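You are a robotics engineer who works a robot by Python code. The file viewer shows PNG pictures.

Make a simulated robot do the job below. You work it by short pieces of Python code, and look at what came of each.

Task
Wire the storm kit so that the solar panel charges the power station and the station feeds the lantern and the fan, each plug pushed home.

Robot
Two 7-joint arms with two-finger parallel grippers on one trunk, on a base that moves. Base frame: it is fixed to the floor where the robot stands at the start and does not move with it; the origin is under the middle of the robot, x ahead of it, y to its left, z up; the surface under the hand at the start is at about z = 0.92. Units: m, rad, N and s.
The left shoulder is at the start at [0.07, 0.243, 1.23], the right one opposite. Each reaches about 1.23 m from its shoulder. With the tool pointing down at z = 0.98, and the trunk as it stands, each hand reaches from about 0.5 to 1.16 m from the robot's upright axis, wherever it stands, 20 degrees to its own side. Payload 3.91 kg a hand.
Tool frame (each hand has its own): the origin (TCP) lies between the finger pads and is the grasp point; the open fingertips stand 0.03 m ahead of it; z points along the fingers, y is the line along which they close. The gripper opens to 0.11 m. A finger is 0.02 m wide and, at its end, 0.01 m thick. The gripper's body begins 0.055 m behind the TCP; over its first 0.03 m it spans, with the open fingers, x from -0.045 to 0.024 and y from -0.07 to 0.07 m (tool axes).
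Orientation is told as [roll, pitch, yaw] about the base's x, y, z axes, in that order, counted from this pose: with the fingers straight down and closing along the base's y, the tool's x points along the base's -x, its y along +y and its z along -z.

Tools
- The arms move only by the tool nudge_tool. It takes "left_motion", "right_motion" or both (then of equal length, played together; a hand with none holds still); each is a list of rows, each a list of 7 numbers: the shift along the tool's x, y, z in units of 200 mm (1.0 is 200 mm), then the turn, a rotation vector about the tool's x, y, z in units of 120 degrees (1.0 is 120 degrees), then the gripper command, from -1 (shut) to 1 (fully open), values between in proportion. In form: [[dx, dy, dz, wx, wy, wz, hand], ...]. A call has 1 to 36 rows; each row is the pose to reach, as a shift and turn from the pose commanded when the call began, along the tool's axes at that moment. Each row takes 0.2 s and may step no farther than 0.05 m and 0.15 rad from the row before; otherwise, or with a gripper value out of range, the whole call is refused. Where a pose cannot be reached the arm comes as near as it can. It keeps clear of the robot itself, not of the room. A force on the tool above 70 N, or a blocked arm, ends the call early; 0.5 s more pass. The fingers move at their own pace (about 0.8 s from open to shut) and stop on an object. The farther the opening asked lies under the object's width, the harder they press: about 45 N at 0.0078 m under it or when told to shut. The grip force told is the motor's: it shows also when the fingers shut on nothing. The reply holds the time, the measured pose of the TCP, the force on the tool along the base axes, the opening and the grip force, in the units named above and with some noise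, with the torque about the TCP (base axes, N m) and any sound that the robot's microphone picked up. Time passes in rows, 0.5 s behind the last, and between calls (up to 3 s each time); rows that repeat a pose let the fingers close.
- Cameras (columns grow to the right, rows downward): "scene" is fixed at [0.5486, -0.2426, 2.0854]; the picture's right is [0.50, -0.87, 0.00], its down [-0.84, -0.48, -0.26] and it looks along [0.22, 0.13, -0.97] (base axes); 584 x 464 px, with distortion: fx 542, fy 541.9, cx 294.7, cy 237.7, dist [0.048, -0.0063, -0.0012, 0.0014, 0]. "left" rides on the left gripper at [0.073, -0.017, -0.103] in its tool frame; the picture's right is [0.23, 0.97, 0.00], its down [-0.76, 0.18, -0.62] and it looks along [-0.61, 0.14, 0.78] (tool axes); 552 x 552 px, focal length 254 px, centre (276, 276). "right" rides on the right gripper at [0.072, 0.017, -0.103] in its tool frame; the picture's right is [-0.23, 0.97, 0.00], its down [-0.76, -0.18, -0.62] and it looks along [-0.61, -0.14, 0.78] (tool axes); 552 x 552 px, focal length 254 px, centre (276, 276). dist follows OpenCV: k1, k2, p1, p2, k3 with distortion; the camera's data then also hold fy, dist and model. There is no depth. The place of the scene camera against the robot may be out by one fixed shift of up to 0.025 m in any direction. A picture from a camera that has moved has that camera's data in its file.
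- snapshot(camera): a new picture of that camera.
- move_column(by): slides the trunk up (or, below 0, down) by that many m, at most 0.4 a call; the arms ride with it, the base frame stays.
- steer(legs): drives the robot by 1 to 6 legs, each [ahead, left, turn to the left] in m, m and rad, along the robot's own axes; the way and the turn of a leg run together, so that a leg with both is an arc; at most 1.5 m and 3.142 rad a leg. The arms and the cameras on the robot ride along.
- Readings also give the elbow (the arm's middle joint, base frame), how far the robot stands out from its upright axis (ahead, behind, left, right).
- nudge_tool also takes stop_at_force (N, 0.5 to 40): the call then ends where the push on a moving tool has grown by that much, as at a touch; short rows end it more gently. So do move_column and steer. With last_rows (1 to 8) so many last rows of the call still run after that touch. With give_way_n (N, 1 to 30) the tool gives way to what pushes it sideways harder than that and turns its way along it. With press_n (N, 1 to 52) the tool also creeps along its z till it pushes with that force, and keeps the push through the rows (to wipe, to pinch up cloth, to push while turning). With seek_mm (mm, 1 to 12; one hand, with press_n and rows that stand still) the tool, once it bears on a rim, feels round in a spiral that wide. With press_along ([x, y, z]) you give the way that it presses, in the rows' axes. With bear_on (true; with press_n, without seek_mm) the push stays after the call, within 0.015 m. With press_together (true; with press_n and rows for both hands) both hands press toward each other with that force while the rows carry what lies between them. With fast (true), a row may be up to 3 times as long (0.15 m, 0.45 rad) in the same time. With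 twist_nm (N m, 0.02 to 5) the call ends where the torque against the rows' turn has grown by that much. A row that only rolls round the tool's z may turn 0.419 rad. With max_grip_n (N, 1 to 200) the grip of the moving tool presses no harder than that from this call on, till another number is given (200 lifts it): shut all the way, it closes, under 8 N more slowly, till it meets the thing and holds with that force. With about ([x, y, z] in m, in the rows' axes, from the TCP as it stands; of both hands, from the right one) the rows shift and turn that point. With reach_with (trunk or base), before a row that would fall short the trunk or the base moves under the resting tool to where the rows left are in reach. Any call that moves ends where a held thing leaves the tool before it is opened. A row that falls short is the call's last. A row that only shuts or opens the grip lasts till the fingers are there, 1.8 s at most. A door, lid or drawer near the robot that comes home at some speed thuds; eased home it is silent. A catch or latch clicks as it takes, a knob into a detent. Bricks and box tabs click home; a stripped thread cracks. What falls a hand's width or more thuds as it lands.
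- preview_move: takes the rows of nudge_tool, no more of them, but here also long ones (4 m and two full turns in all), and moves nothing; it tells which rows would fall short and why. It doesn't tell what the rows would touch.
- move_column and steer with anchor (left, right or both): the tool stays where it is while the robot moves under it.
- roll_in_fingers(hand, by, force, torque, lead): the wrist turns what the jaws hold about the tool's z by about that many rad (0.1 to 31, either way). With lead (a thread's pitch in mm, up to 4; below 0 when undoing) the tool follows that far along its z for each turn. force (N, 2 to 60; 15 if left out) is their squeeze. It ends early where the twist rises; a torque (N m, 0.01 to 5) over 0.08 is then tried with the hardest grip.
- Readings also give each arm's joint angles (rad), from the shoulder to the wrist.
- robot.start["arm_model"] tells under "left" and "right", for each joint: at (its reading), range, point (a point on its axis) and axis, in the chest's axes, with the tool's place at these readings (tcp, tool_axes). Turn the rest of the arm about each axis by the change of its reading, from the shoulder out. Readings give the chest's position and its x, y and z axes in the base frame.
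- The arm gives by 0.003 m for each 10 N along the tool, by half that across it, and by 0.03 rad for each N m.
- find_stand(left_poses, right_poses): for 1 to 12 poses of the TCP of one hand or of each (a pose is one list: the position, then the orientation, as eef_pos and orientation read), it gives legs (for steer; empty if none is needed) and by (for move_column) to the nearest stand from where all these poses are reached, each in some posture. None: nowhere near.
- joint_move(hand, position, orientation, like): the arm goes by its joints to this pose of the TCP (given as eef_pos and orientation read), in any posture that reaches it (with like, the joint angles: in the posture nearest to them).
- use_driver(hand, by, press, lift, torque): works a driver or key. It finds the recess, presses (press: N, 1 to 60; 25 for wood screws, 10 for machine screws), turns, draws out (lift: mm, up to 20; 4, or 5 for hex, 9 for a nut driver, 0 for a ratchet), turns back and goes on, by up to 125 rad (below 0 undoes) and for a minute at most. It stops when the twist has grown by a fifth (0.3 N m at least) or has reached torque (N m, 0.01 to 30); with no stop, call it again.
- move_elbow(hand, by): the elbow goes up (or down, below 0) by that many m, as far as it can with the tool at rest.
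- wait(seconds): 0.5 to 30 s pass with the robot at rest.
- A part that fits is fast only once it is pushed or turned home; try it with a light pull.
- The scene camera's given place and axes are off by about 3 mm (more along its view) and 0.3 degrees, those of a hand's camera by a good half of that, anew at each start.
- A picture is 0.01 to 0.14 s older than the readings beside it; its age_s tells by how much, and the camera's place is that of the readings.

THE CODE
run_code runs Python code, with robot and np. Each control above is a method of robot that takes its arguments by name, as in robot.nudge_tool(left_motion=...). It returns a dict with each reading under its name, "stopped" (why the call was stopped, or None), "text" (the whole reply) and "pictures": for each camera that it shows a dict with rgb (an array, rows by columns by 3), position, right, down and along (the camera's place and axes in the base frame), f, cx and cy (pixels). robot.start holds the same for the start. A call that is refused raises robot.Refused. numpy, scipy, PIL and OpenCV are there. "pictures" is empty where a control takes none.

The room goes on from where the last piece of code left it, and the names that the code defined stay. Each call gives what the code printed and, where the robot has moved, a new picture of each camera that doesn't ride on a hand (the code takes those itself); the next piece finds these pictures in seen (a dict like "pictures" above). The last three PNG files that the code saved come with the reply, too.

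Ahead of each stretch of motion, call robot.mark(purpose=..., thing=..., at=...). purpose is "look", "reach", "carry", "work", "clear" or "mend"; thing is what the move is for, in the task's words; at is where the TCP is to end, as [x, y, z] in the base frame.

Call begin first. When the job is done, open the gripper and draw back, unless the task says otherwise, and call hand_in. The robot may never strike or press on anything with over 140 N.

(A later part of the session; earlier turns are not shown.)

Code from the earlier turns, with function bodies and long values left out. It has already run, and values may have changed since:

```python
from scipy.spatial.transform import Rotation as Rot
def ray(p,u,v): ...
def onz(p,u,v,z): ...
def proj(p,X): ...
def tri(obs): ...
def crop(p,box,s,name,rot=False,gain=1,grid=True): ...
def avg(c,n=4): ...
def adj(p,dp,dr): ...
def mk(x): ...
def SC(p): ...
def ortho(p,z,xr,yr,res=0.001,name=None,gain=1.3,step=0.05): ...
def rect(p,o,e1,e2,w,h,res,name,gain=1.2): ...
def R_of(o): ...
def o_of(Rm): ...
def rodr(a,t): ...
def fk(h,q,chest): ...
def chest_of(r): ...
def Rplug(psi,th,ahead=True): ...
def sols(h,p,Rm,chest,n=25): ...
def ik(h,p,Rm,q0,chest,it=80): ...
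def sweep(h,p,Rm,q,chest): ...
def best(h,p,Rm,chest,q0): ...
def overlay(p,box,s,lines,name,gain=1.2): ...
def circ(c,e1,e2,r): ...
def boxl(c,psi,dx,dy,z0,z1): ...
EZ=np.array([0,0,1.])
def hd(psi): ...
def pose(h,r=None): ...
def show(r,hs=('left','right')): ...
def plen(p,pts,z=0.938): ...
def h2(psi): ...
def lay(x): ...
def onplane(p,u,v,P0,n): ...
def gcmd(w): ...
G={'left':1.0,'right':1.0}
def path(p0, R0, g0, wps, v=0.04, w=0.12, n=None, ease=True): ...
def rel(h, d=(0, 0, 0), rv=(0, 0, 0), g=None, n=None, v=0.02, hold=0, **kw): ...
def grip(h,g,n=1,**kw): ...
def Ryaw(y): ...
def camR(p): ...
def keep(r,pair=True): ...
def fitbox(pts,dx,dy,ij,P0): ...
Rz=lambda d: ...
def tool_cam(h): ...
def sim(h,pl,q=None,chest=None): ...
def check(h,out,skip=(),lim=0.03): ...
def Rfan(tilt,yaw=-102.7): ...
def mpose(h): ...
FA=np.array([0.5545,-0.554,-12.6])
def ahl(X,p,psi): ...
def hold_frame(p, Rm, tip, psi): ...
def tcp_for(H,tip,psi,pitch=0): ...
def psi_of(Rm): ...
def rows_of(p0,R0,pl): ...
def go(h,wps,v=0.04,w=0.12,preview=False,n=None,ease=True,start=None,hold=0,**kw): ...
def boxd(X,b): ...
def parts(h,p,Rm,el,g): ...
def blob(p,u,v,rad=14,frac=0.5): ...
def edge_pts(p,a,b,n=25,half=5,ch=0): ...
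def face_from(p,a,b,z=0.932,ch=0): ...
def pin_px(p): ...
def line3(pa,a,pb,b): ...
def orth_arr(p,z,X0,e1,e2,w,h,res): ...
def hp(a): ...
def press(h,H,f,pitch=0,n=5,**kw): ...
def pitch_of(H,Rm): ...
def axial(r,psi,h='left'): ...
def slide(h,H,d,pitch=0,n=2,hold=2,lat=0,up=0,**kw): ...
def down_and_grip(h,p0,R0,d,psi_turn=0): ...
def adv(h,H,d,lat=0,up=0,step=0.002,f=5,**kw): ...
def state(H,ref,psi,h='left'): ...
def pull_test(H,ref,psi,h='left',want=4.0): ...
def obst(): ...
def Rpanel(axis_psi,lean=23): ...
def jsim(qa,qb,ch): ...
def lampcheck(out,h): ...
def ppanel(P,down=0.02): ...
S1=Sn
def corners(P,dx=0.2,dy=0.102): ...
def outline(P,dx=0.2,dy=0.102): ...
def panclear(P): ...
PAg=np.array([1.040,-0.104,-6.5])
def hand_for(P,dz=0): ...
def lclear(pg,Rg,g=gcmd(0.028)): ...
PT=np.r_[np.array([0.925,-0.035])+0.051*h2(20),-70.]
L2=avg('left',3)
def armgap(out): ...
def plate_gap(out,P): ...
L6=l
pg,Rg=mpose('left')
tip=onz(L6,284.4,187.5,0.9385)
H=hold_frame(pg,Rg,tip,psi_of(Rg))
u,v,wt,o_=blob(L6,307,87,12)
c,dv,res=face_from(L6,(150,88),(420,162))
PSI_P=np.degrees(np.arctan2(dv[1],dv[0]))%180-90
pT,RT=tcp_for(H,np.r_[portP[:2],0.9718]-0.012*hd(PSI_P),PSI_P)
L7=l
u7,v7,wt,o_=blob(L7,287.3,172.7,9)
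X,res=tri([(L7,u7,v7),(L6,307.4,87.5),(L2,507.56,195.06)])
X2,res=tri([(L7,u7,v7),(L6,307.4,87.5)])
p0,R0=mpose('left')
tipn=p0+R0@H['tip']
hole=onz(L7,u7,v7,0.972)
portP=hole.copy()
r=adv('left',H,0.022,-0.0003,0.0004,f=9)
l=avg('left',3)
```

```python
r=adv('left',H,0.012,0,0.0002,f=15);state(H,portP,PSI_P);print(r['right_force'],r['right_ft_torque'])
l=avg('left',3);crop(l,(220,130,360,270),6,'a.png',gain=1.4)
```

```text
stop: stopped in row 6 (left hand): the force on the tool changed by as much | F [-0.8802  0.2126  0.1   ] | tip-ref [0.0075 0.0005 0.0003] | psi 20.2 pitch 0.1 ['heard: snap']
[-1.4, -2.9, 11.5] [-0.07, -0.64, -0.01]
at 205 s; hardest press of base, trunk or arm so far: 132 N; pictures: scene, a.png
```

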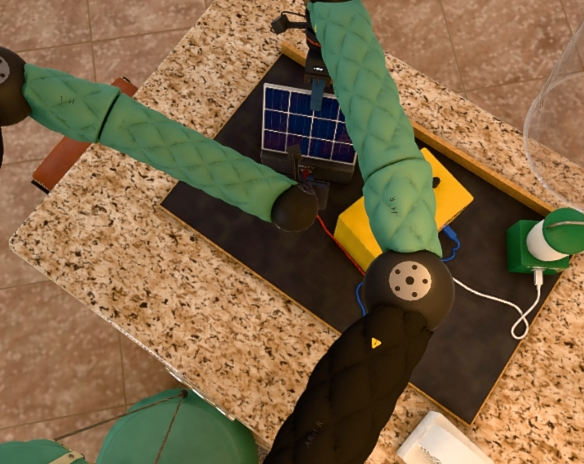

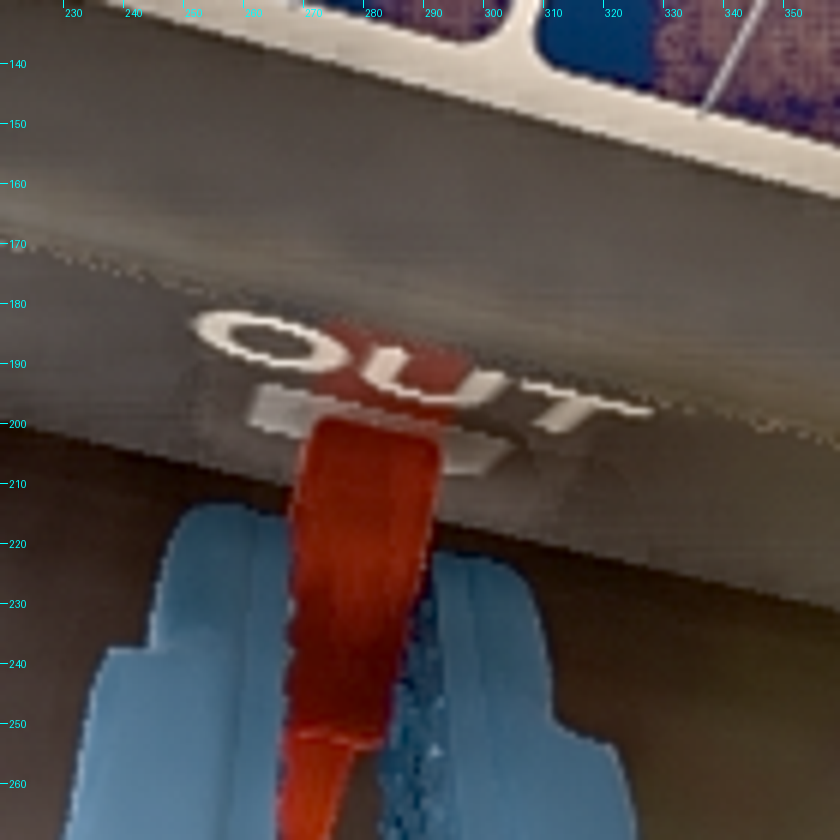

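```python
r=pull_test(H,portP,PSI_P);print(r['right_force'])
l=avg('left',3);crop(l,(220,130,360,270),6,'a.png',gain=1.4)
```

```text
stop: None | F [ 2.5958  1.2929 -0.3   ] | tip-ref [ 0.0088  0.0007 -0.0004] | psi 20.2 pitch 0.3 []
[-0.2, -3.4, 8.6]
at 206 s; hardest press of base, trunk or arm so far: 132 N; pictures: scene, a.png
```

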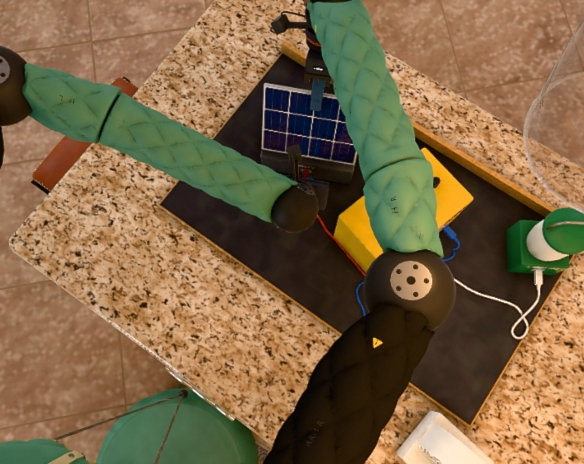

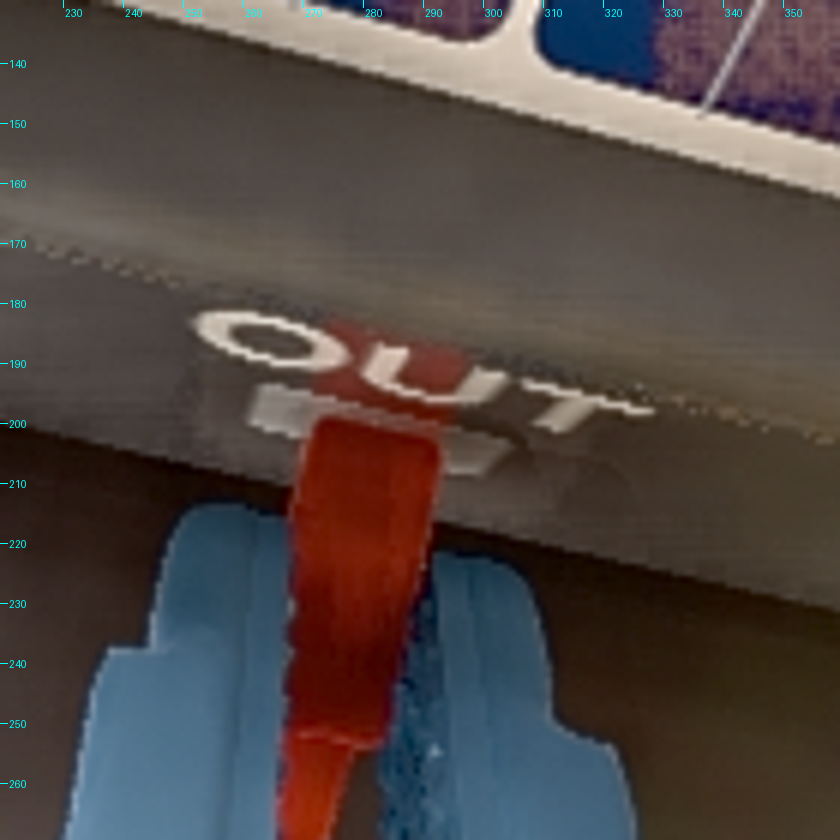

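```python
r=pull_test(H,portP,PSI_P,want=4.8);print(r['right_force'])
l=avg('left',3);crop(l,(220,130,360,270),6,'a.png',gain=1.4)
Sn=SC(avg('scene',4));crop(Sn,(230,60,480,350),3,'b.png',gain=1.2)
```

```text
stop: None | F [ 7.539 -3.264 -1.7  ] | tip-ref [ 0.0075 -0.0001 -0.0005] | psi 19.9 pitch -0.2 []
[0.3, -2.8, 8.3]
at 207 s; hardest press of base, trunk or arm so far: 132 N; pictures: scene, a.png, b.png
```

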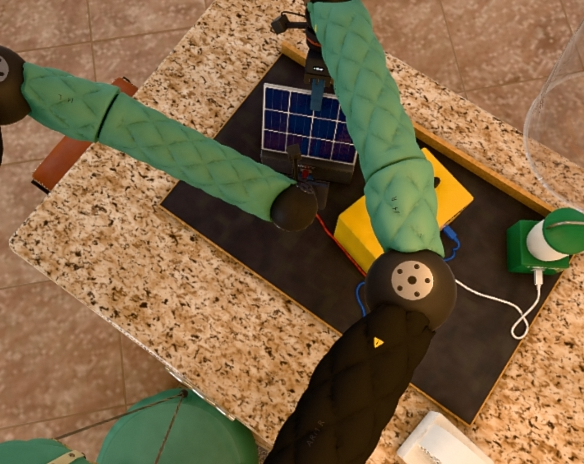

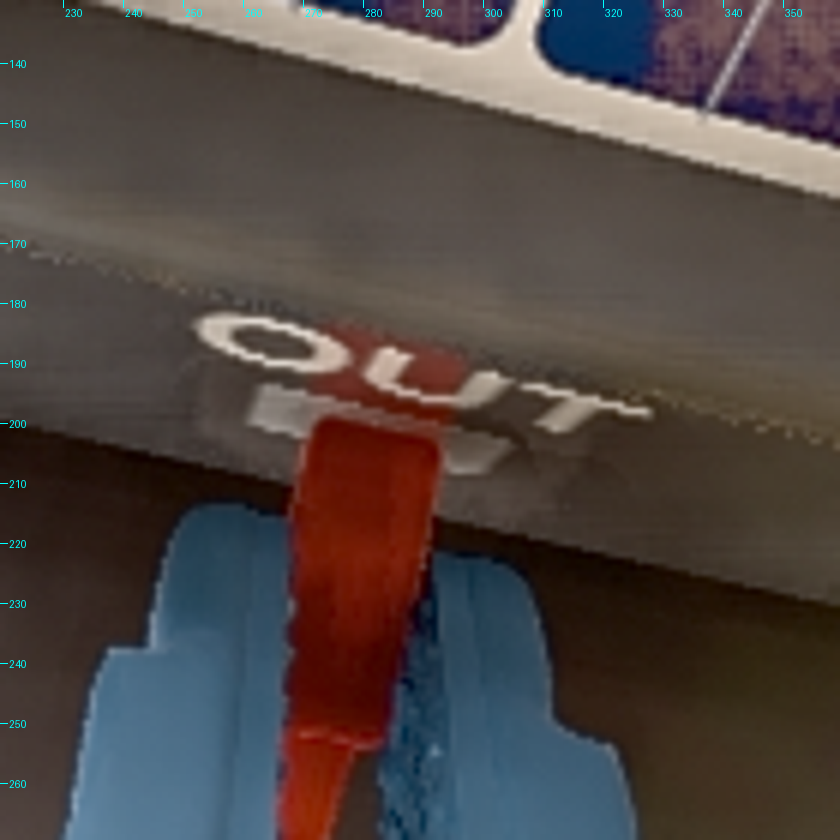

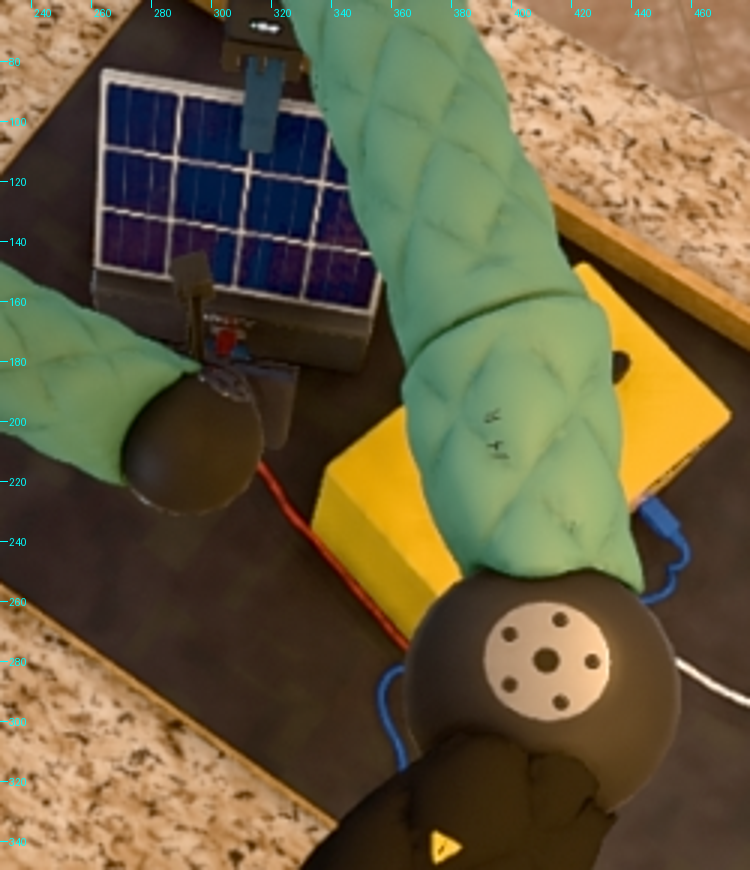

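```python
p0,R0=mpose('left')
pW=np.array([0.70,-0.17,1.035]);RW=Rplug(-40,42)
wp=[(p0+[0,0,0.028]-0.018*hd(20),None,None),(np.array([0.78,-0.075,1.035]),Rplug(2,37),None),(pW,RW,None)]
o=sim('left',path(p0,R0,gcmd(0.028),wp));check('left',o[1:],skip=('mat','rhand','rcam','pan1','pan2'));print(plate_gap(o,PT),armgap(o))
robot.mark(purpose='clear',thing='red plug in the solar panel',at=[float(x) for x in pW])
r=grip('left',gcmd(0.028))
p0,R0=mpose('left');r=go('left',wp,start=(p0,R0));show(r)
l=avg('left',3);crop(l,(0,0,552,400),2,'a.png',gain=1.4);L8=l
```

```text
rows 11 max ik err 0.0001 end q [ 1.64  0.36 -2.04  2.13 -2.58  0.95  1.51] elbow [0.66 0.36 1.38] close: {('body', 'station'): (np.float64(0.03), 0)}
0.088 0.099
t 211.4 stopped: None
  left [ 0.6991 -0.1699  1.0382] [  0.7  41.5 140.4] F [0.3, -0.9, -0.1] T [0.0, -0.04, -0.01] w 0.0278 gf 0.0 
     q [1.655, 0.372, -2.025, 2.157, -2.553, 0.965, 1.503] el [0.6579, 0.3634, 1.3829]
  right [ 1.0058 -0.0088  1.1487] [-25.2  -0.1 -70.2] F [1.5, -3.2, 9.9] T [0.04, -0.05, 0.06] w 0.008 gf 44.9 
     q [1.611, 0.112, -1.723, 0.899, -1.267, 1.869, -1.108] el [0.6903, -0.3093, 1.3746]
  | left joints allow a turn about the tool's z of: [5.236, -2.793]
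  | hardest press of base, trunk or arm so far: 132 N
  | stops so far: 3, the hardest at 84 N
at 211 s; hardest press of base, trunk or arm so far: 132 N; pictures: scene, a.png
```

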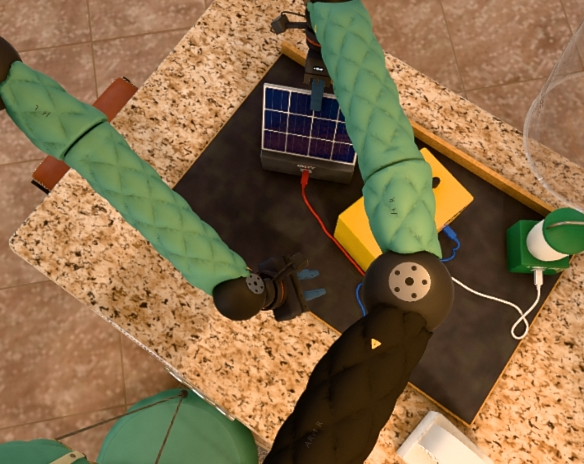

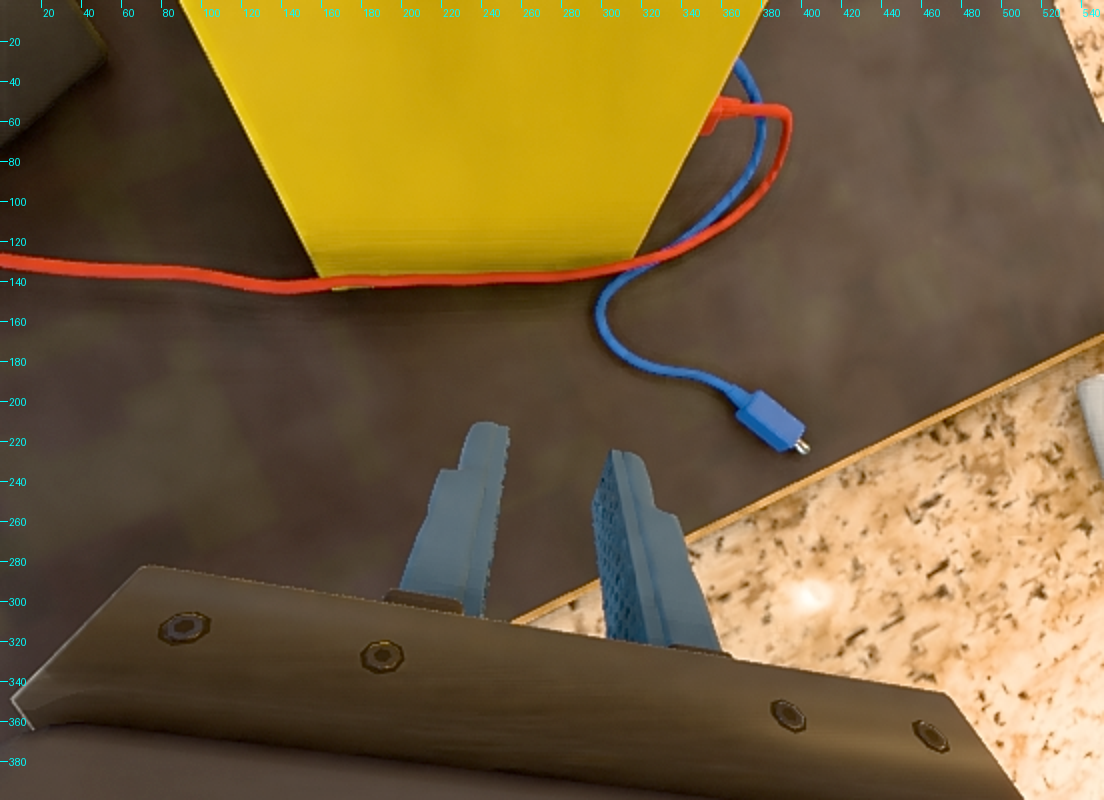

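```python
PF=np.array([1.000,-0.0893,-32.0])
print(np.linalg.norm(PF[:2]-PAg[:2]),panclear(PF),[panclear(PT+(PF-PT)*t) for t in (0.3,0.6,0.8)])
robot.mark(purpose='carry',thing='solar panel',at=[float(x) for x in hand_for(PF)[0]])
p0,R0=mpose('right')
r=go('right',[(p0+[0,0,0.013],R0,None)],start=(p0,R0),n=4,ease=False);show(r,['right'])
print(mpose('right')[0]-hand_for(PT)[0], Rot.from_matrix(mpose('right')[1]@hand_for(PT)[1].T).as_rotvec(degrees=True))
rr_=avg('right',2);crop(rr_,(130,0,420,340),3,'b.png',gain=1.5)
```

```text
0.04261560746956451 [0.022 0.045 0.004] [array([0.057, 0.054, 0.04 ]), array([0.039, 0.048, 0.025]), array([0.029, 0.046, 0.01 ])]
t 212.5 stopped: None
  right [ 1.0021 -0.0081  1.1527] [-25.2  -0.3 -70.1] F [-0.4, 0.5, -13.2] T [0.05, -0.4, 0.07] w 0.008 gf 44.8 
     q [1.616, 0.122, -1.719, 0.925, -1.264, 1.869, -1.093] el [0.6858, -0.3136, 1.377]
  | right joints allow a turn about the tool's z of: [4.189, -1.745]
  | hardest press of base, trunk or arm so far: 132 N
  | stops so far: 3, the hardest at 84 N
[-0.0013  0.0024  0.0043] [-0.363  -0.0739  0.0173]
at 213 s; hardest press of base, trunk or arm so far: 132 N; pictures: scene, b.png
```

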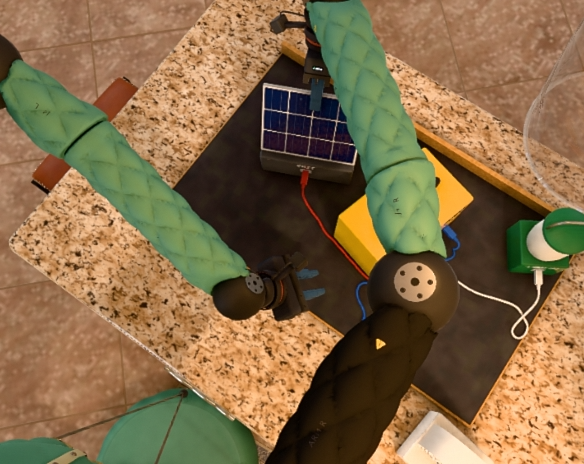

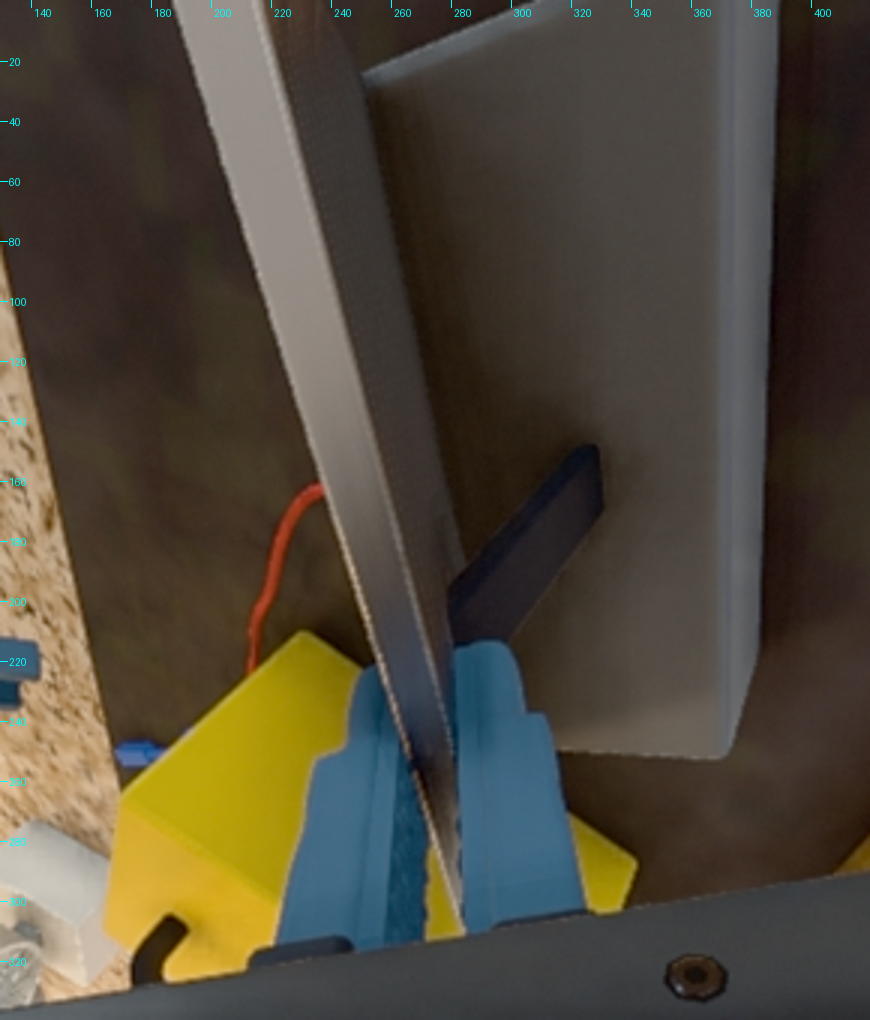

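```python
p0,R0=mpose('right')
wp=[(*hand_for(PT+(PF-PT)*0.35,0.009),None),(*hand_for(PT+(PF-PT)*0.7,0.009),None),(*hand_for(PF,0.006),None)]
r=go('right',wp,start=(p0,R0),v=0.01,w=0.07,stop_at_force=5);show(r,['right'])
print(mpose('right')[0]-hand_for(PF)[0], Rot.from_matrix(mpose('right')[1]@hand_for(PF)[1].T).as_rotvec(degrees=True))
rr_=avg('right',2);crop(rr_,(0,0,420,340),2,'b.png',gain=1.5)
l=avg('left',3);crop(l,(0,0,552,300),2,'a.png',gain=1.4)
```

```text
t 215.6 stopped: None
  right [ 1.0201 -0.0672  1.1564] [-24.8   0.9 -32.8] F [-1.0, -0.1, -14.3] T [0.45, -0.02, -0.24] w 0.008 gf 44.8 
     q [1.662, 0.168, -1.826, 1.011, -1.436, 1.838, -1.751] el [0.6841, -0.34, 1.4087]
  | right joints allow a turn about the tool's z of: [4.887, -1.222]
  | hardest press of base, trunk or arm so far: 132 N
  | stops so far: 3, the hardest at 84 N
[ 0.0012 -0.0005  0.006 ] [ 0.5679  0.5617 -0.7214]
at 216 s; hardest press of base, trunk or arm so far: 132 N; pictures: scene, b.png, a.png
```

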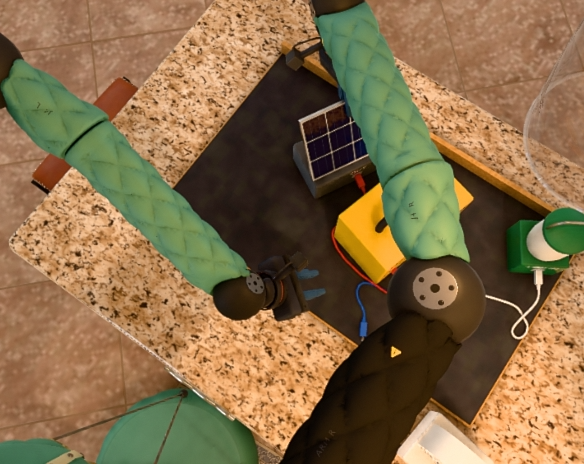

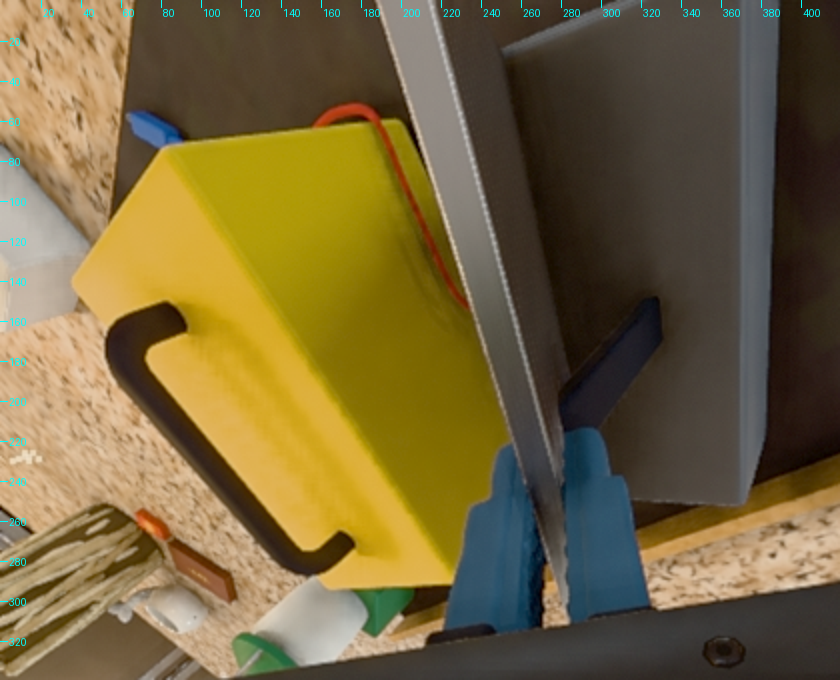

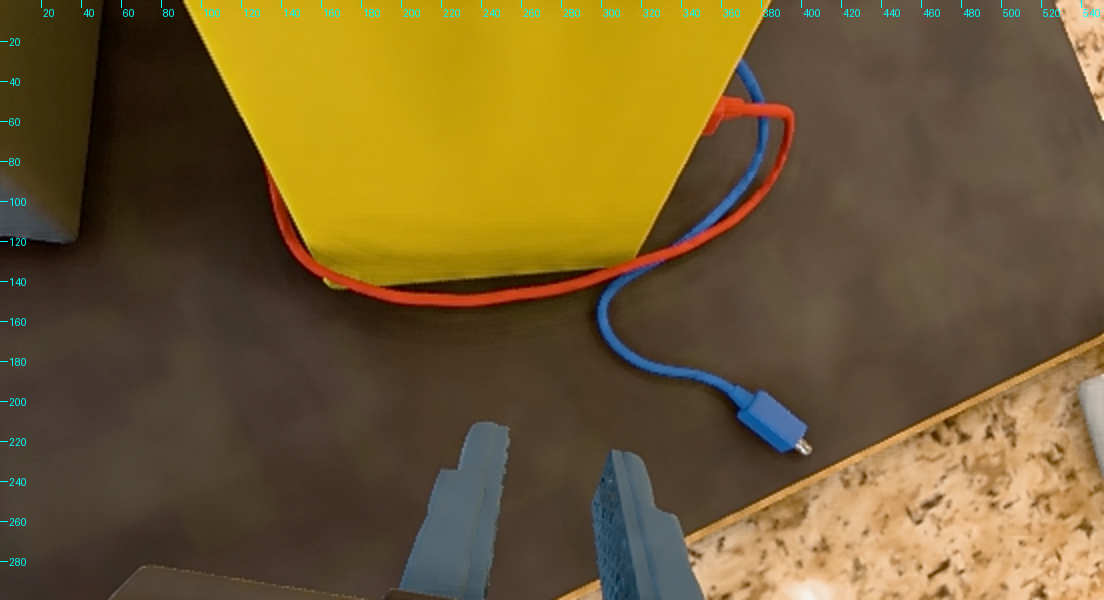

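```python
PF=np.array([1.0055,-0.0905,-30.3]);print(np.linalg.norm(PF[:2]-PAg[:2]),panclear(PF))
p0,R0=mpose('right')
wp=[(*hand_for(PF,0.003),None),(*hand_for(PF,-0.004),None)]
r=go('right',wp,start=(p0,R0),n=6,ease=False,stop_at_force=11);show(r,['right'])
print(mpose('right')[0]-hand_for(PF)[0], Rot.from_matrix(mpose('right')[1]@hand_for(PF)[1].T).as_rotvec(degrees=True))
# reach of the right arm at the fan, in its present posture
ch=chest_of(r);q=np.array(r['right_joint angles'])
for yaw in (-102.7,77.3):
  for tilt in (0,15):
    Rf=Rfan(tilt,yaw);pf=np.r_[FA[:2],1.147]
    p1,R1_=mpose('right')
    wp=[(p1-0.06*R1_[:,2],None,None),(np.array([0.9,-0.25,1.23]),None,None),(np.array([0.7,-0.45,1.23]),Rf,None),(pf+[0,0,0.07],Rf,None),(pf,Rf,None),(np.array([0.815,-0.48,1.165]),Rf,None)]
    o=sim('right',path(p1,R1_,-0.5,wp),q,ch)
    k=int(np.argmin([np.linalg.norm(x[3]-pf) for x in o]))
    print(yaw,tilt,'maxerr %.4f'%max(x[1] for x in o),'at fan',np.round(o[k][0],2),np.round(o[k][2],2),'end',np.round(o[-1][0],2),np.round(o[-1][2],2),'min el y',round(min(x[2][1] for x in o),2),np.round(Rf,2)[:,0]);lampcheck(o,'right')
```

```text
0.037047267105685386 [0.016 0.049 0.01 ]
t 217.6 stopped: stopped in row 6 (right hand): the force on the tool changed by as much as was asked; the commanded pose now lies on the row's line, as far along as the tool got
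  right [ 1.0218 -0.0658  1.1509] [-25.3   0.6 -30.7] F [-2.8, 2.0, -10.0] T [0.47, 0.1, -0.28] w 0.008 gf 45.0 
     q [1.658, 0.159, -1.834, 1.002, -1.454, 1.834, -1.787] el [0.6868, -0.3354, 1.4086]
  | right joints allow a turn about the tool's z of: [4.887, -1.047]
  | hardest press of base, trunk or arm so far: 132 N
  | stops so far: 3, the hardest at 84 N
  | stopped in row 6 (right hand): the force on the tool changed by as much as was asked; the commanded pose now lies on the row's line, as far along as the tool got
[-0.0016  0.0001  0.0006] [ 0.074   0.589  -0.2274]
-102.7 0 maxerr 0.0002 at fan [ 1.82  1.68 -1.88  2.32 -1.64  1.54 -0.69] [ 0.14 -0.83  1.36] end [ 1.79  1.15 -1.87  1.84 -1.51  1.45 -0.67] [ 0.41 -0.76  1.42] min el y -0.83 [0.22 0.98 0.  ]
lamp clearance if it hung as low as 1.46: (np.float64(0.011750862160677299), 16, np.float64(1.46))
-102.7 15 maxerr 0.0002 at fan [ 1.75  1.75 -1.82  2.28 -1.45  1.35 -0.83] [ 0.1  -0.83  1.35] end [ 1.74  1.22 -1.82  1.83 -1.35  1.28 -0.78] [ 0.38 -0.78  1.4 ] min el y -0.83 [0.21 0.94 0.26]
lamp clearance if it hung as low as 1.46: (np.float64(-0.0007069174624420166), 16, np.float64(1.46))
77.3 0 maxerr 0.1870 at fan [ 2.3   1.34 -2.55  2.49 -1.88  1.47 -2.98] [ 0.29 -0.81  1.45] end [ 2.24  0.93 -2.55  2.1  -1.83  1.04 -2.98] [ 0.44 -0.71  1.56] min el y -0.81 [-0.22 -0.98  0.  ]
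lamp clearance if it hung as low as 1.46: (np.float64(0.022641886130239687), 9, np.float64(1.46))
77.3 15 maxerr 0.1643 at fan [ 2.26  1.25 -2.55  2.48 -1.85  1.63 -2.98] [ 0.33 -0.79  1.47] end [ 2.22  0.84 -2.55  2.07 -1.78  1.25 -2.98] [ 0.48 -0.67  1.57] min el y -0.79 [-0.21 -0.94  0.26]
lamp clearance if it hung as low as 1.46: (np.float64(0.022861755458227516), 9, np.float64(1.46))
at 218 s; hardest press of base, trunk or arm so far: 132 N; pictures: scene
```

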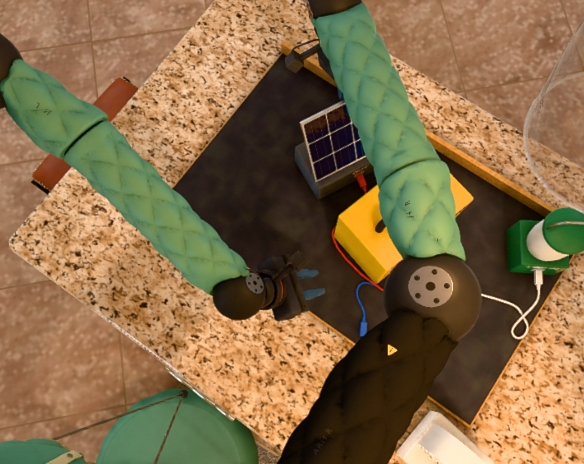

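```python
PA=PF.copy()
W=np.array([onz(S1,*p,z) for p,z in zip([(432,261),(445,273),(460,285),(480,295),(500,300),(515,308),(525,322),(523,335),(514,335),(514,322),(532,303)],[0.968,0.955,0.943,0.937,0.937,0.937,0.937,0.937,0.937,0.94,0.95])])
FT=np.array([0.815,-0.474,-12.7])
print(np.round([ahl(w,np.r_[FT[:2],0.935],FT[2]) for w in W],3))
p1,R1_=mpose('right');Rf=Rfan(0,-102.7);pf=np.r_[FA[:2],1.147]
pUp=p1-0.045*R1_[:,2]
wp=[(pUp,None,None),(np.array([0.96,-0.11,1.212]),Rpanel(-42,15),gcmd(0.05)),(np.array([0.80,-0.33,1.21]),Rpanel(-65,3),gcmd(0.07)),(pf+[0.05,0.06,0.068],Rfan(0,-98),gcmd(0.075)),(pf+[0,0,0.062],Rf,None)]
o=sim('right',path(p1,R1_,gcmd(0.03),wp));check('right',o[3:],skip=('rhand','rcam'));lampcheck(o,'right')
for x in o[::2]: print(np.round(x[3],3),np.round(x[0],2),np.round(x[2],2))
print(np.round(Rpanel(-102.7,0)-Rf,3))
```

```text
[[ 0.04   0.126  0.033]
 [ 0.043  0.089  0.02 ]
 [ 0.049  0.05   0.008]
 [ 0.062  0.006  0.002]
 [ 0.082 -0.03   0.002]
 [ 0.09  -0.063  0.002]
 [ 0.081 -0.095  0.002]
 [ 0.057 -0.108  0.002]
 [ 0.045 -0.095  0.002]
 [ 0.065 -0.078  0.005]
 [ 0.117 -0.079  0.015]]
rows 18 max ik err 0.0001 end q [ 1.83  1.68 -1.75  2.33 -1.54  1.65 -0.69] elbow [ 0.14 -0.83  1.36] close: {('fing', 'pan2'): (np.float64(0.01), 0), ('fing', 'fanhead'): (np.float64(0.024), 15)}
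lamp clearance if it hung as low as 1.46: (np.float64(0.03742630098270431), 8, np.float64(1.46))
[ 1.029 -0.056  1.167] [ 1.66  0.12 -1.83  0.92 -1.45  1.85 -1.84] [ 0.69 -0.31  1.41]
[ 1.012 -0.064  1.204] [ 1.69  0.19 -1.79  1.04 -1.41  1.83 -1.7 ] [ 0.69 -0.35  1.43]
[ 0.947 -0.124  1.212] [ 1.72  0.43 -1.75  1.38 -1.39  1.72 -1.43] [ 0.66 -0.47  1.44]
[ 0.902 -0.186  1.211] [ 1.73  0.59 -1.74  1.58 -1.4   1.66 -1.28] [ 0.62 -0.56  1.44]
[ 0.859 -0.252  1.211] [ 1.74  0.76 -1.74  1.74 -1.42  1.61 -1.17] [ 0.57 -0.63  1.43]
[ 0.814 -0.314  1.21 ] [ 1.75  0.93 -1.74  1.88 -1.45  1.57 -1.08] [ 0.51 -0.69  1.43]
[ 0.76  -0.368  1.211] [ 1.77  1.08 -1.75  2.02 -1.47  1.56 -0.95] [ 0.44 -0.74  1.42]
[ 0.698 -0.416  1.213] [ 1.79  1.24 -1.75  2.14 -1.48  1.57 -0.8 ] [ 0.37 -0.78  1.41]
[ 0.637 -0.463  1.215] [ 1.81  1.41 -1.75  2.25 -1.5   1.59 -0.68] [ 0.28 -0.81  1.4 ]
[ 0.583 -0.518  1.214] [ 1.83  1.58 -1.75  2.31 -1.52  1.63 -0.65] [ 0.19 -0.83  1.37]
[ 0.554 -0.554  1.209] [ 1.83  1.68 -1.75  2.33 -1.54  1.65 -0.69] [ 0.14 -0.83  1.36]
[[ 0.  0. -0.]
 [ 0. -0. -0.]
 [-0.  0.  0.]]
at 218 s; hardest press of base, trunk or arm so far: 132 N; pictures: none, as the robot has not moved
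```

```python
robot.mark(purpose='clear',thing='solar panel',at=[float(x) for x in p1-0.055*R1_[:,2]])
dz=R1_.T@[0,0,-0.0015]
G['right']=gcmd(0.032)
r=keep(robot.nudge_tool(right_motion=[[*[float(x) for x in dz/0.2],0,0,0,-1],[*[float(x) for x in dz/0.2],0,0,0,G['right']],[*[float(x) for x in dz/0.2],0,0,0,G['right']]]));show(r,['right'])
p1,R1_=mpose('right')
robot.mark(purpose='reach',thing='fan',at=[float(x) for x in pf])
wp=[(p1-0.06*R1_[:,2],None,None),(np.array([0.96,-0.11,1.218]),Rpanel(-42,15),gcmd(0.05)),(np.array([0.80,-0.33,1.21]),Rpanel(-65,3),gcmd(0.07)),(pf+[0.05,0.06,0.07],Rfan(0,-98),gcmd(0.075)),(pf+[0,0,0.062],Rf,None)]
r=go('right',wp,start=(p1,R1_));show(r)
rr_=avg('right',3);crop(rr_,(0,0,552,552),2,'b.png',gain=1.2);R2_=rr_
Sn=SC(avg('scene',4));crop(Sn,(250,40,560,360),3,'a.png',gain=1.2)
```

```text
t 219.0 stopped: None
  right [ 1.0224 -0.0661  1.1476] [-24.9  -0.6 -30.2] F [-0.2, -0.3, -0.5] T [-0.02, 0.02, 0.01] w 0.0316 gf 0.0 
     q [1.658, 0.161, -1.841, 1.012, -1.471, 1.815, -1.784] el [0.6882, -0.3365, 1.4068]
  | right joints allow a turn about the tool's z of: [4.887, -1.047]
  | hardest press of base, trunk or arm so far: 132 N
  | stops so far: 3, the hardest at 84 N
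t 224.4 stopped: None
  left [ 0.6987 -0.1725  1.0369] [  0.7  41.4 140.5] F [-0.6, 0.3, 0.5] T [0.01, 0.02, 0.03] w 0.0278 gf 0.0 
     q [1.635, 0.379, -2.035, 2.145, -2.574, 0.951, 1.501] el [0.6572, 0.3718, 1.3861]
  right [ 0.5568 -0.555   1.2112] [  -0.5    0.3 -102.8] F [-0.4, -0.2, 0.8] T [-0.02, -0.04, -0.02] w 0.075 gf 0.0 
     q [1.775, 1.672, -1.676, 2.33, -1.517, 1.655, -0.679] el [0.1349, -0.8333, 1.3599]
  | right joints allow a turn about the tool's z of: [3.665, -2.269]
  | hardest press of base, trunk or arm so far: 132 N
  | stops so far: 3, the hardest at 84 N
at 224 s; hardest press of base, trunk or arm so far: 132 N; pictures: scene, b.png, a.png
```

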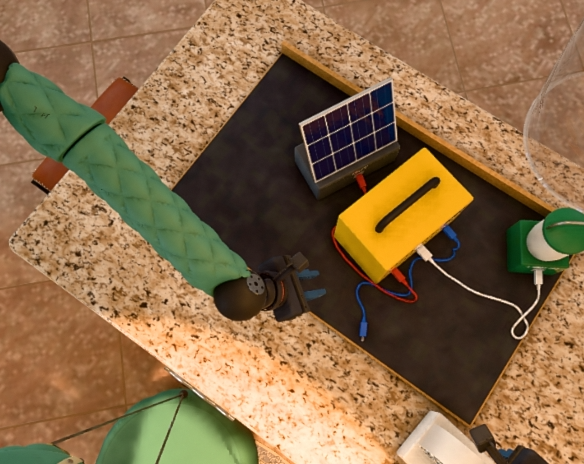

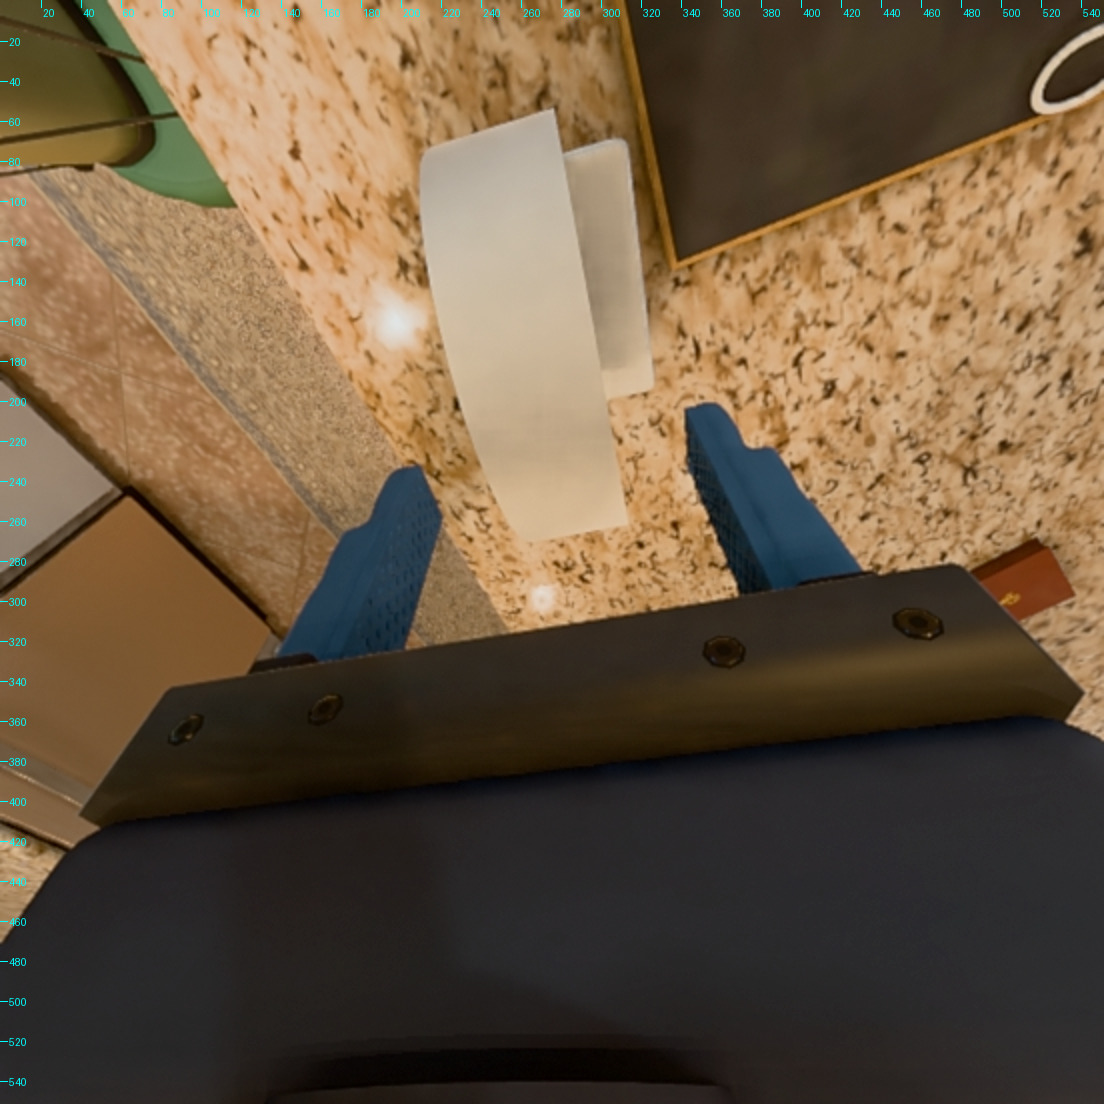

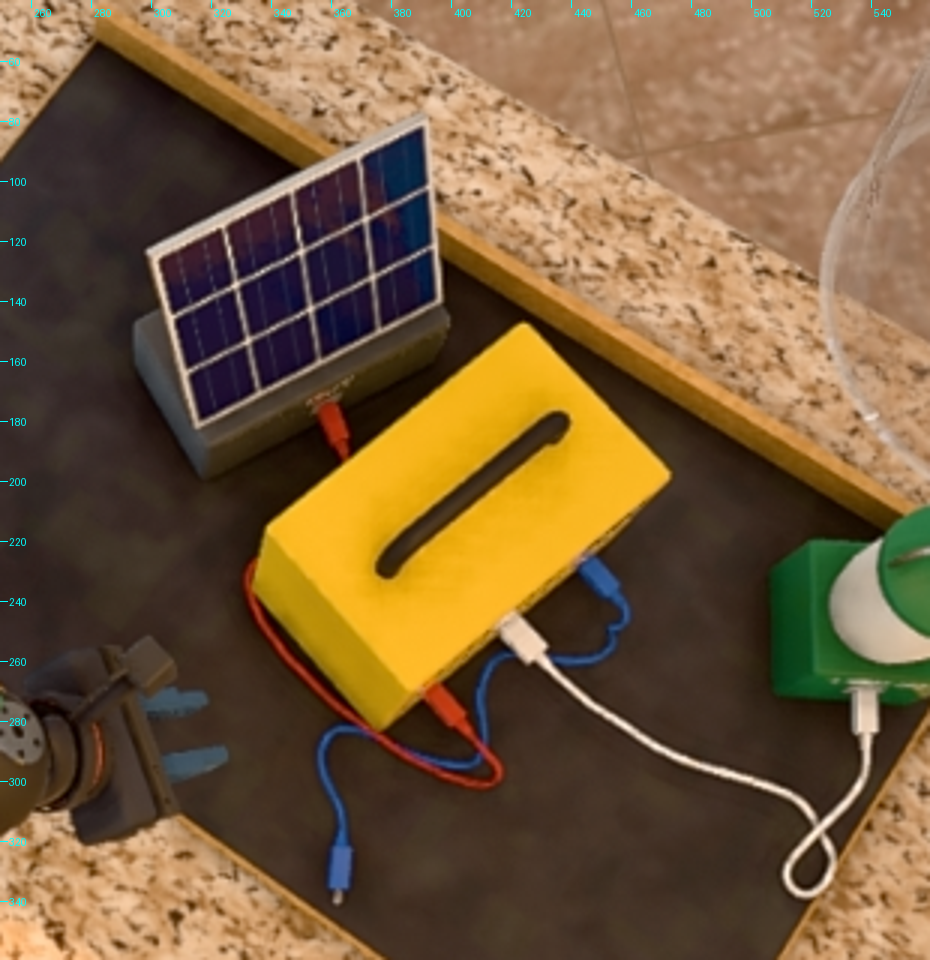

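```python
p0,R0=mpose('right')
c1=onz(R2_,312.5,68.5,0.987);c2=onz(R2_,326.5,192.5,0.987);print(c1,c2,np.linalg.norm(c1-c2),np.degrees(np.arctan2(*(c1-c2)[[1,0]]))-90,(c1+c2)/2-0.055*hd(FA[2]))
cen=np.r_[FA[:2],1.085];ax=hd(FA[2]);lat=hd(FA[2]+90)
lines=[[cen+s*0.0225*ax+0.078*(np.cos(a)*lat+np.sin(a)*EZ) for a in np.linspace(0,np.pi,30)] for s in(-1,1)]+[np.c_[corners(FA,0.11,0.13),np.full(4,0.987)][[0,1,2,3,0]]]
overlay(R2_,(180,30,380,300),4,lines,'a.png')
```

```text
[ 0.6222 -0.4996  0.987 ] [ 0.5942 -0.6251  0.987 ] 0.1285947592715409 -12.57205156217978 [ 0.5546 -0.5503  0.987 ]
at 224 s; hardest press of base, trunk or arm so far: 132 N; pictures: a.png
```

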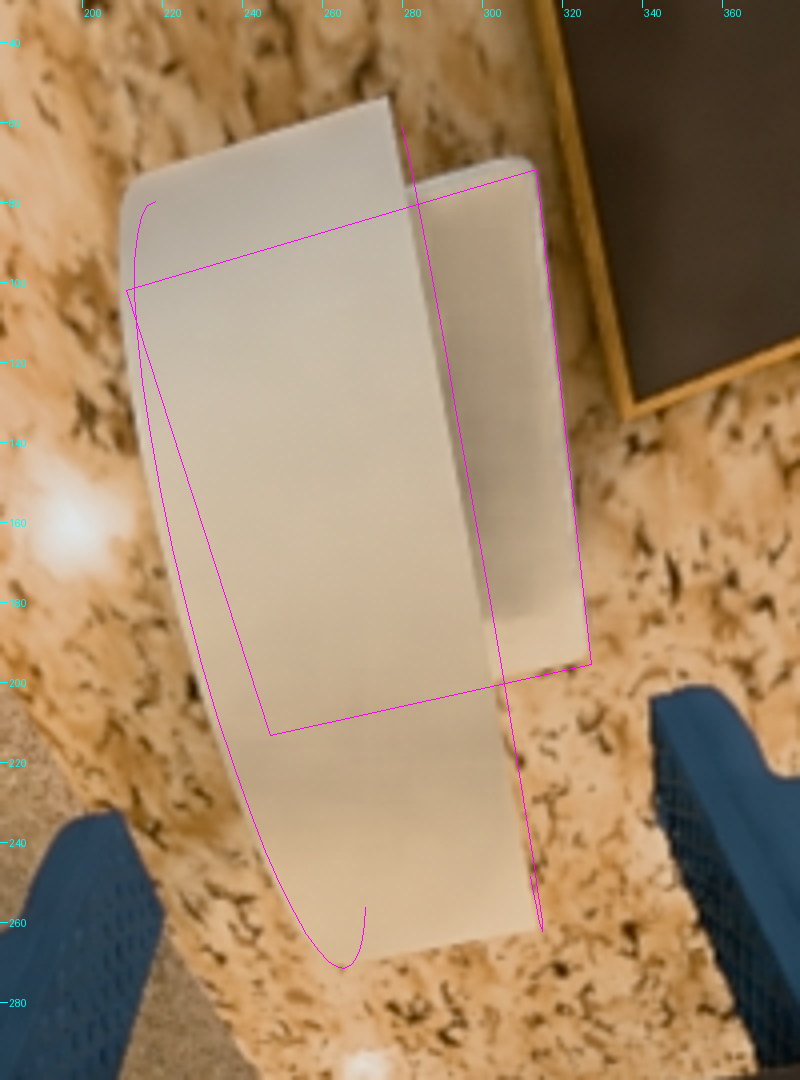

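```python
FA=np.array([0.5537,-0.551,-12.6]);pf=np.r_[FA[:2],1.148];Rf=Rfan(0,-102.6)
r=go('right',[(pf+[0,0,0.035],Rf,None),(pf,Rf,gcmd(0.066))],start=(p0,R0),v=0.025);show(r,['right'])
if not r['stopped'] and np.linalg.norm(r['right_force'])<4:
    r=grip('right',-1);show(r,['right'])
    pgF,RgF=mpose('right');FAg=FA.copy();print(pgF)
    FT=np.array([0.812,-0.477,-12.7])
    def hand_fan(P,dz=0):
        Rt=Rz(P[2]-FAg[2]);return np.r_[P[:2],0.013+dz]+Rt@(pgF-np.r_[FAg[:2],0]),Rt@RgF
    if 0.04<r['right_gripper_width']<0.048:
        robot.mark(purpose='carry',thing='fan',at=[float(x) for x in hand_fan(FT)[0]])
        r=go('right',[(pgF+[0,0,0.03],RgF,None)],start=(pgF,RgF),v=0.015);show(r,['right']);print(mpose('right')[0]-pgF)
rr_=avg('right',3);crop(rr_,(0,0,552,400),2,'b.png',gain=1.2)
```

```text
t 226.1 stopped: None
  right [ 0.5536 -0.5517  1.1474] [   0.1   -0.2 -102.5] F [0.2, 0.2, 0.5] T [0.0, 0.02, 0.0] w 0.066 gf 0.0 
     q [1.677, 1.676, -1.731, 2.346, -1.63, 1.536, -0.67] el [0.1326, -0.8301, 1.3619]
  | right joints allow a turn about the tool's z of: [3.665, -2.269]
  | hardest press of base, trunk or arm so far: 132 N
  | stops so far: 3, the hardest at 84 N
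t 227.2 stopped: None
  right [ 0.5535 -0.5519  1.1477] [   0.    -0.1 -102.4] F [3.1, -0.5, 0.8] T [-0.09, 0.01, 0.03] w 0.0439 gf 44.9 
     q [1.676, 1.676, -1.73, 2.347, -1.627, 1.538, -0.67] el [0.1323, -0.8305, 1.3615]
  | right joints allow a turn about the tool's z of: [3.665, -2.269]
  | hardest press of base, trunk or arm so far: 132 N
  | stops so far: 3, the hardest at 84 N
[ 0.5544 -0.5511  1.1477]
t 228.5 stopped: None
  right [ 0.5536 -0.5531  1.1784] [   0.1    0.1 -102.6] F [-0.4, 1.0, -12.8] T [-0.01, -0.02, 0.0] w 0.0439 gf 45.4 
     q [1.696, 1.677, -1.674, 2.347, -1.576, 1.592, -0.672] el [0.1327, -0.8289, 1.361]
  | right joints allow a turn about the tool's z of: [3.665, -2.269]
  | hardest press of base, trunk or arm so far: 132 N
  | stops so far: 3, the hardest at 84 N
[-0.0002 -0.0016  0.0317]
at 228 s; hardest press of base, trunk or arm so far: 132 N; pictures: scene, b.png
```

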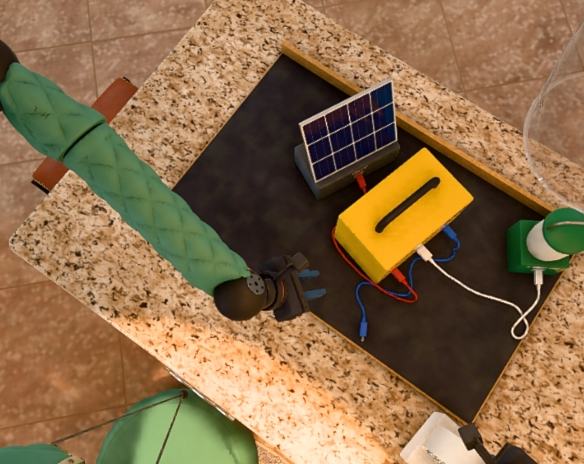

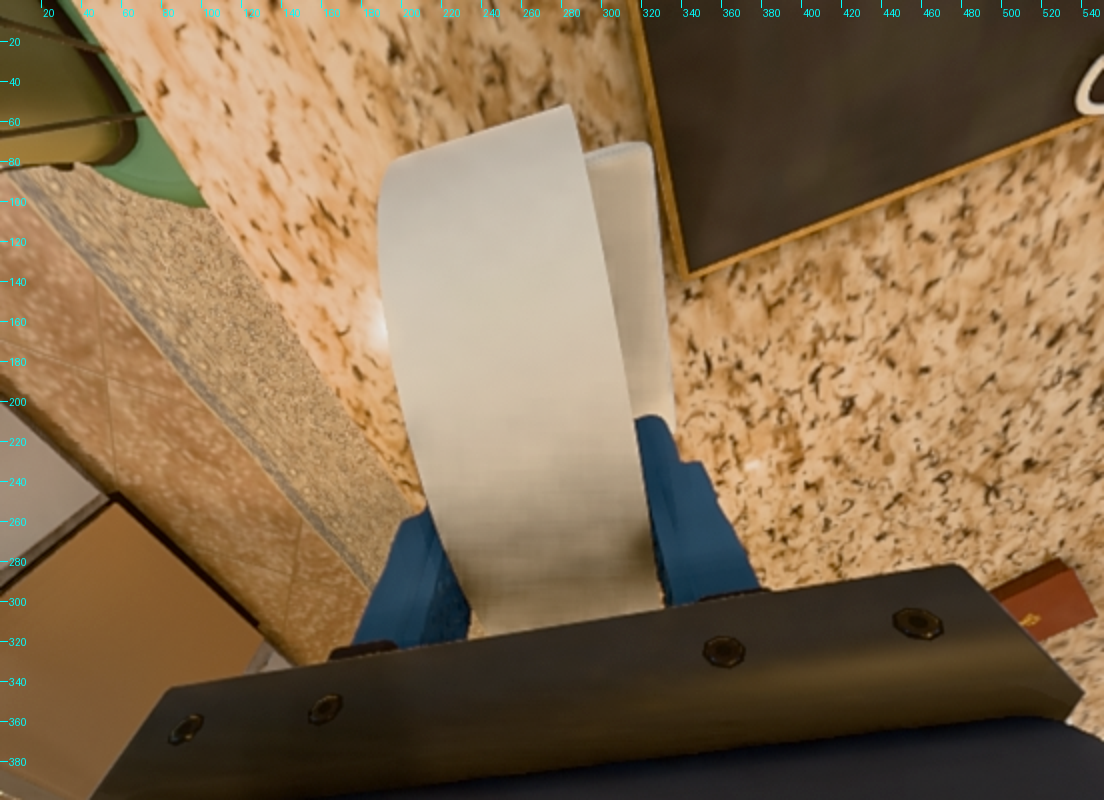

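```python
p0,R0=mpose('right')
wp=[(*hand_fan([0.68,-0.495,-12.6],0.018),None),(*hand_fan([0.755,-0.47,-12.7],0.010),None),(*hand_fan([0.788,-0.472,-12.7],0.002),None)]
r=go('right',wp,start=(p0,R0),v=0.03);show(r,['right']);print(mpose('right')[0]-hand_fan(FT)[0])
rr_=avg('right',3);crop(rr_,(100,0,552,330),2,'b.png',gain=1.3)
```

```text
t 230.9 stopped: None
  right [ 0.7848 -0.472   1.1615] [  -0.1    0.  -102.6] F [0.0, -0.1, -11.7] T [-0.01, -0.01, -0.02] w 0.0439 gf 44.5 
     q [1.733, 1.196, -1.784, 1.944, -1.548, 1.487, -0.602] el [0.3826, -0.7786, 1.4013]
  | right joints allow a turn about the tool's z of: [3.491, -2.269]
  | hardest press of base, trunk or arm so far: 132 N
  | stops so far: 3, the hardest at 84 N
[-0.0272  0.0065  0.001 ]
at 231 s; hardest press of base, trunk or arm so far: 132 N; pictures: scene, b.png
```

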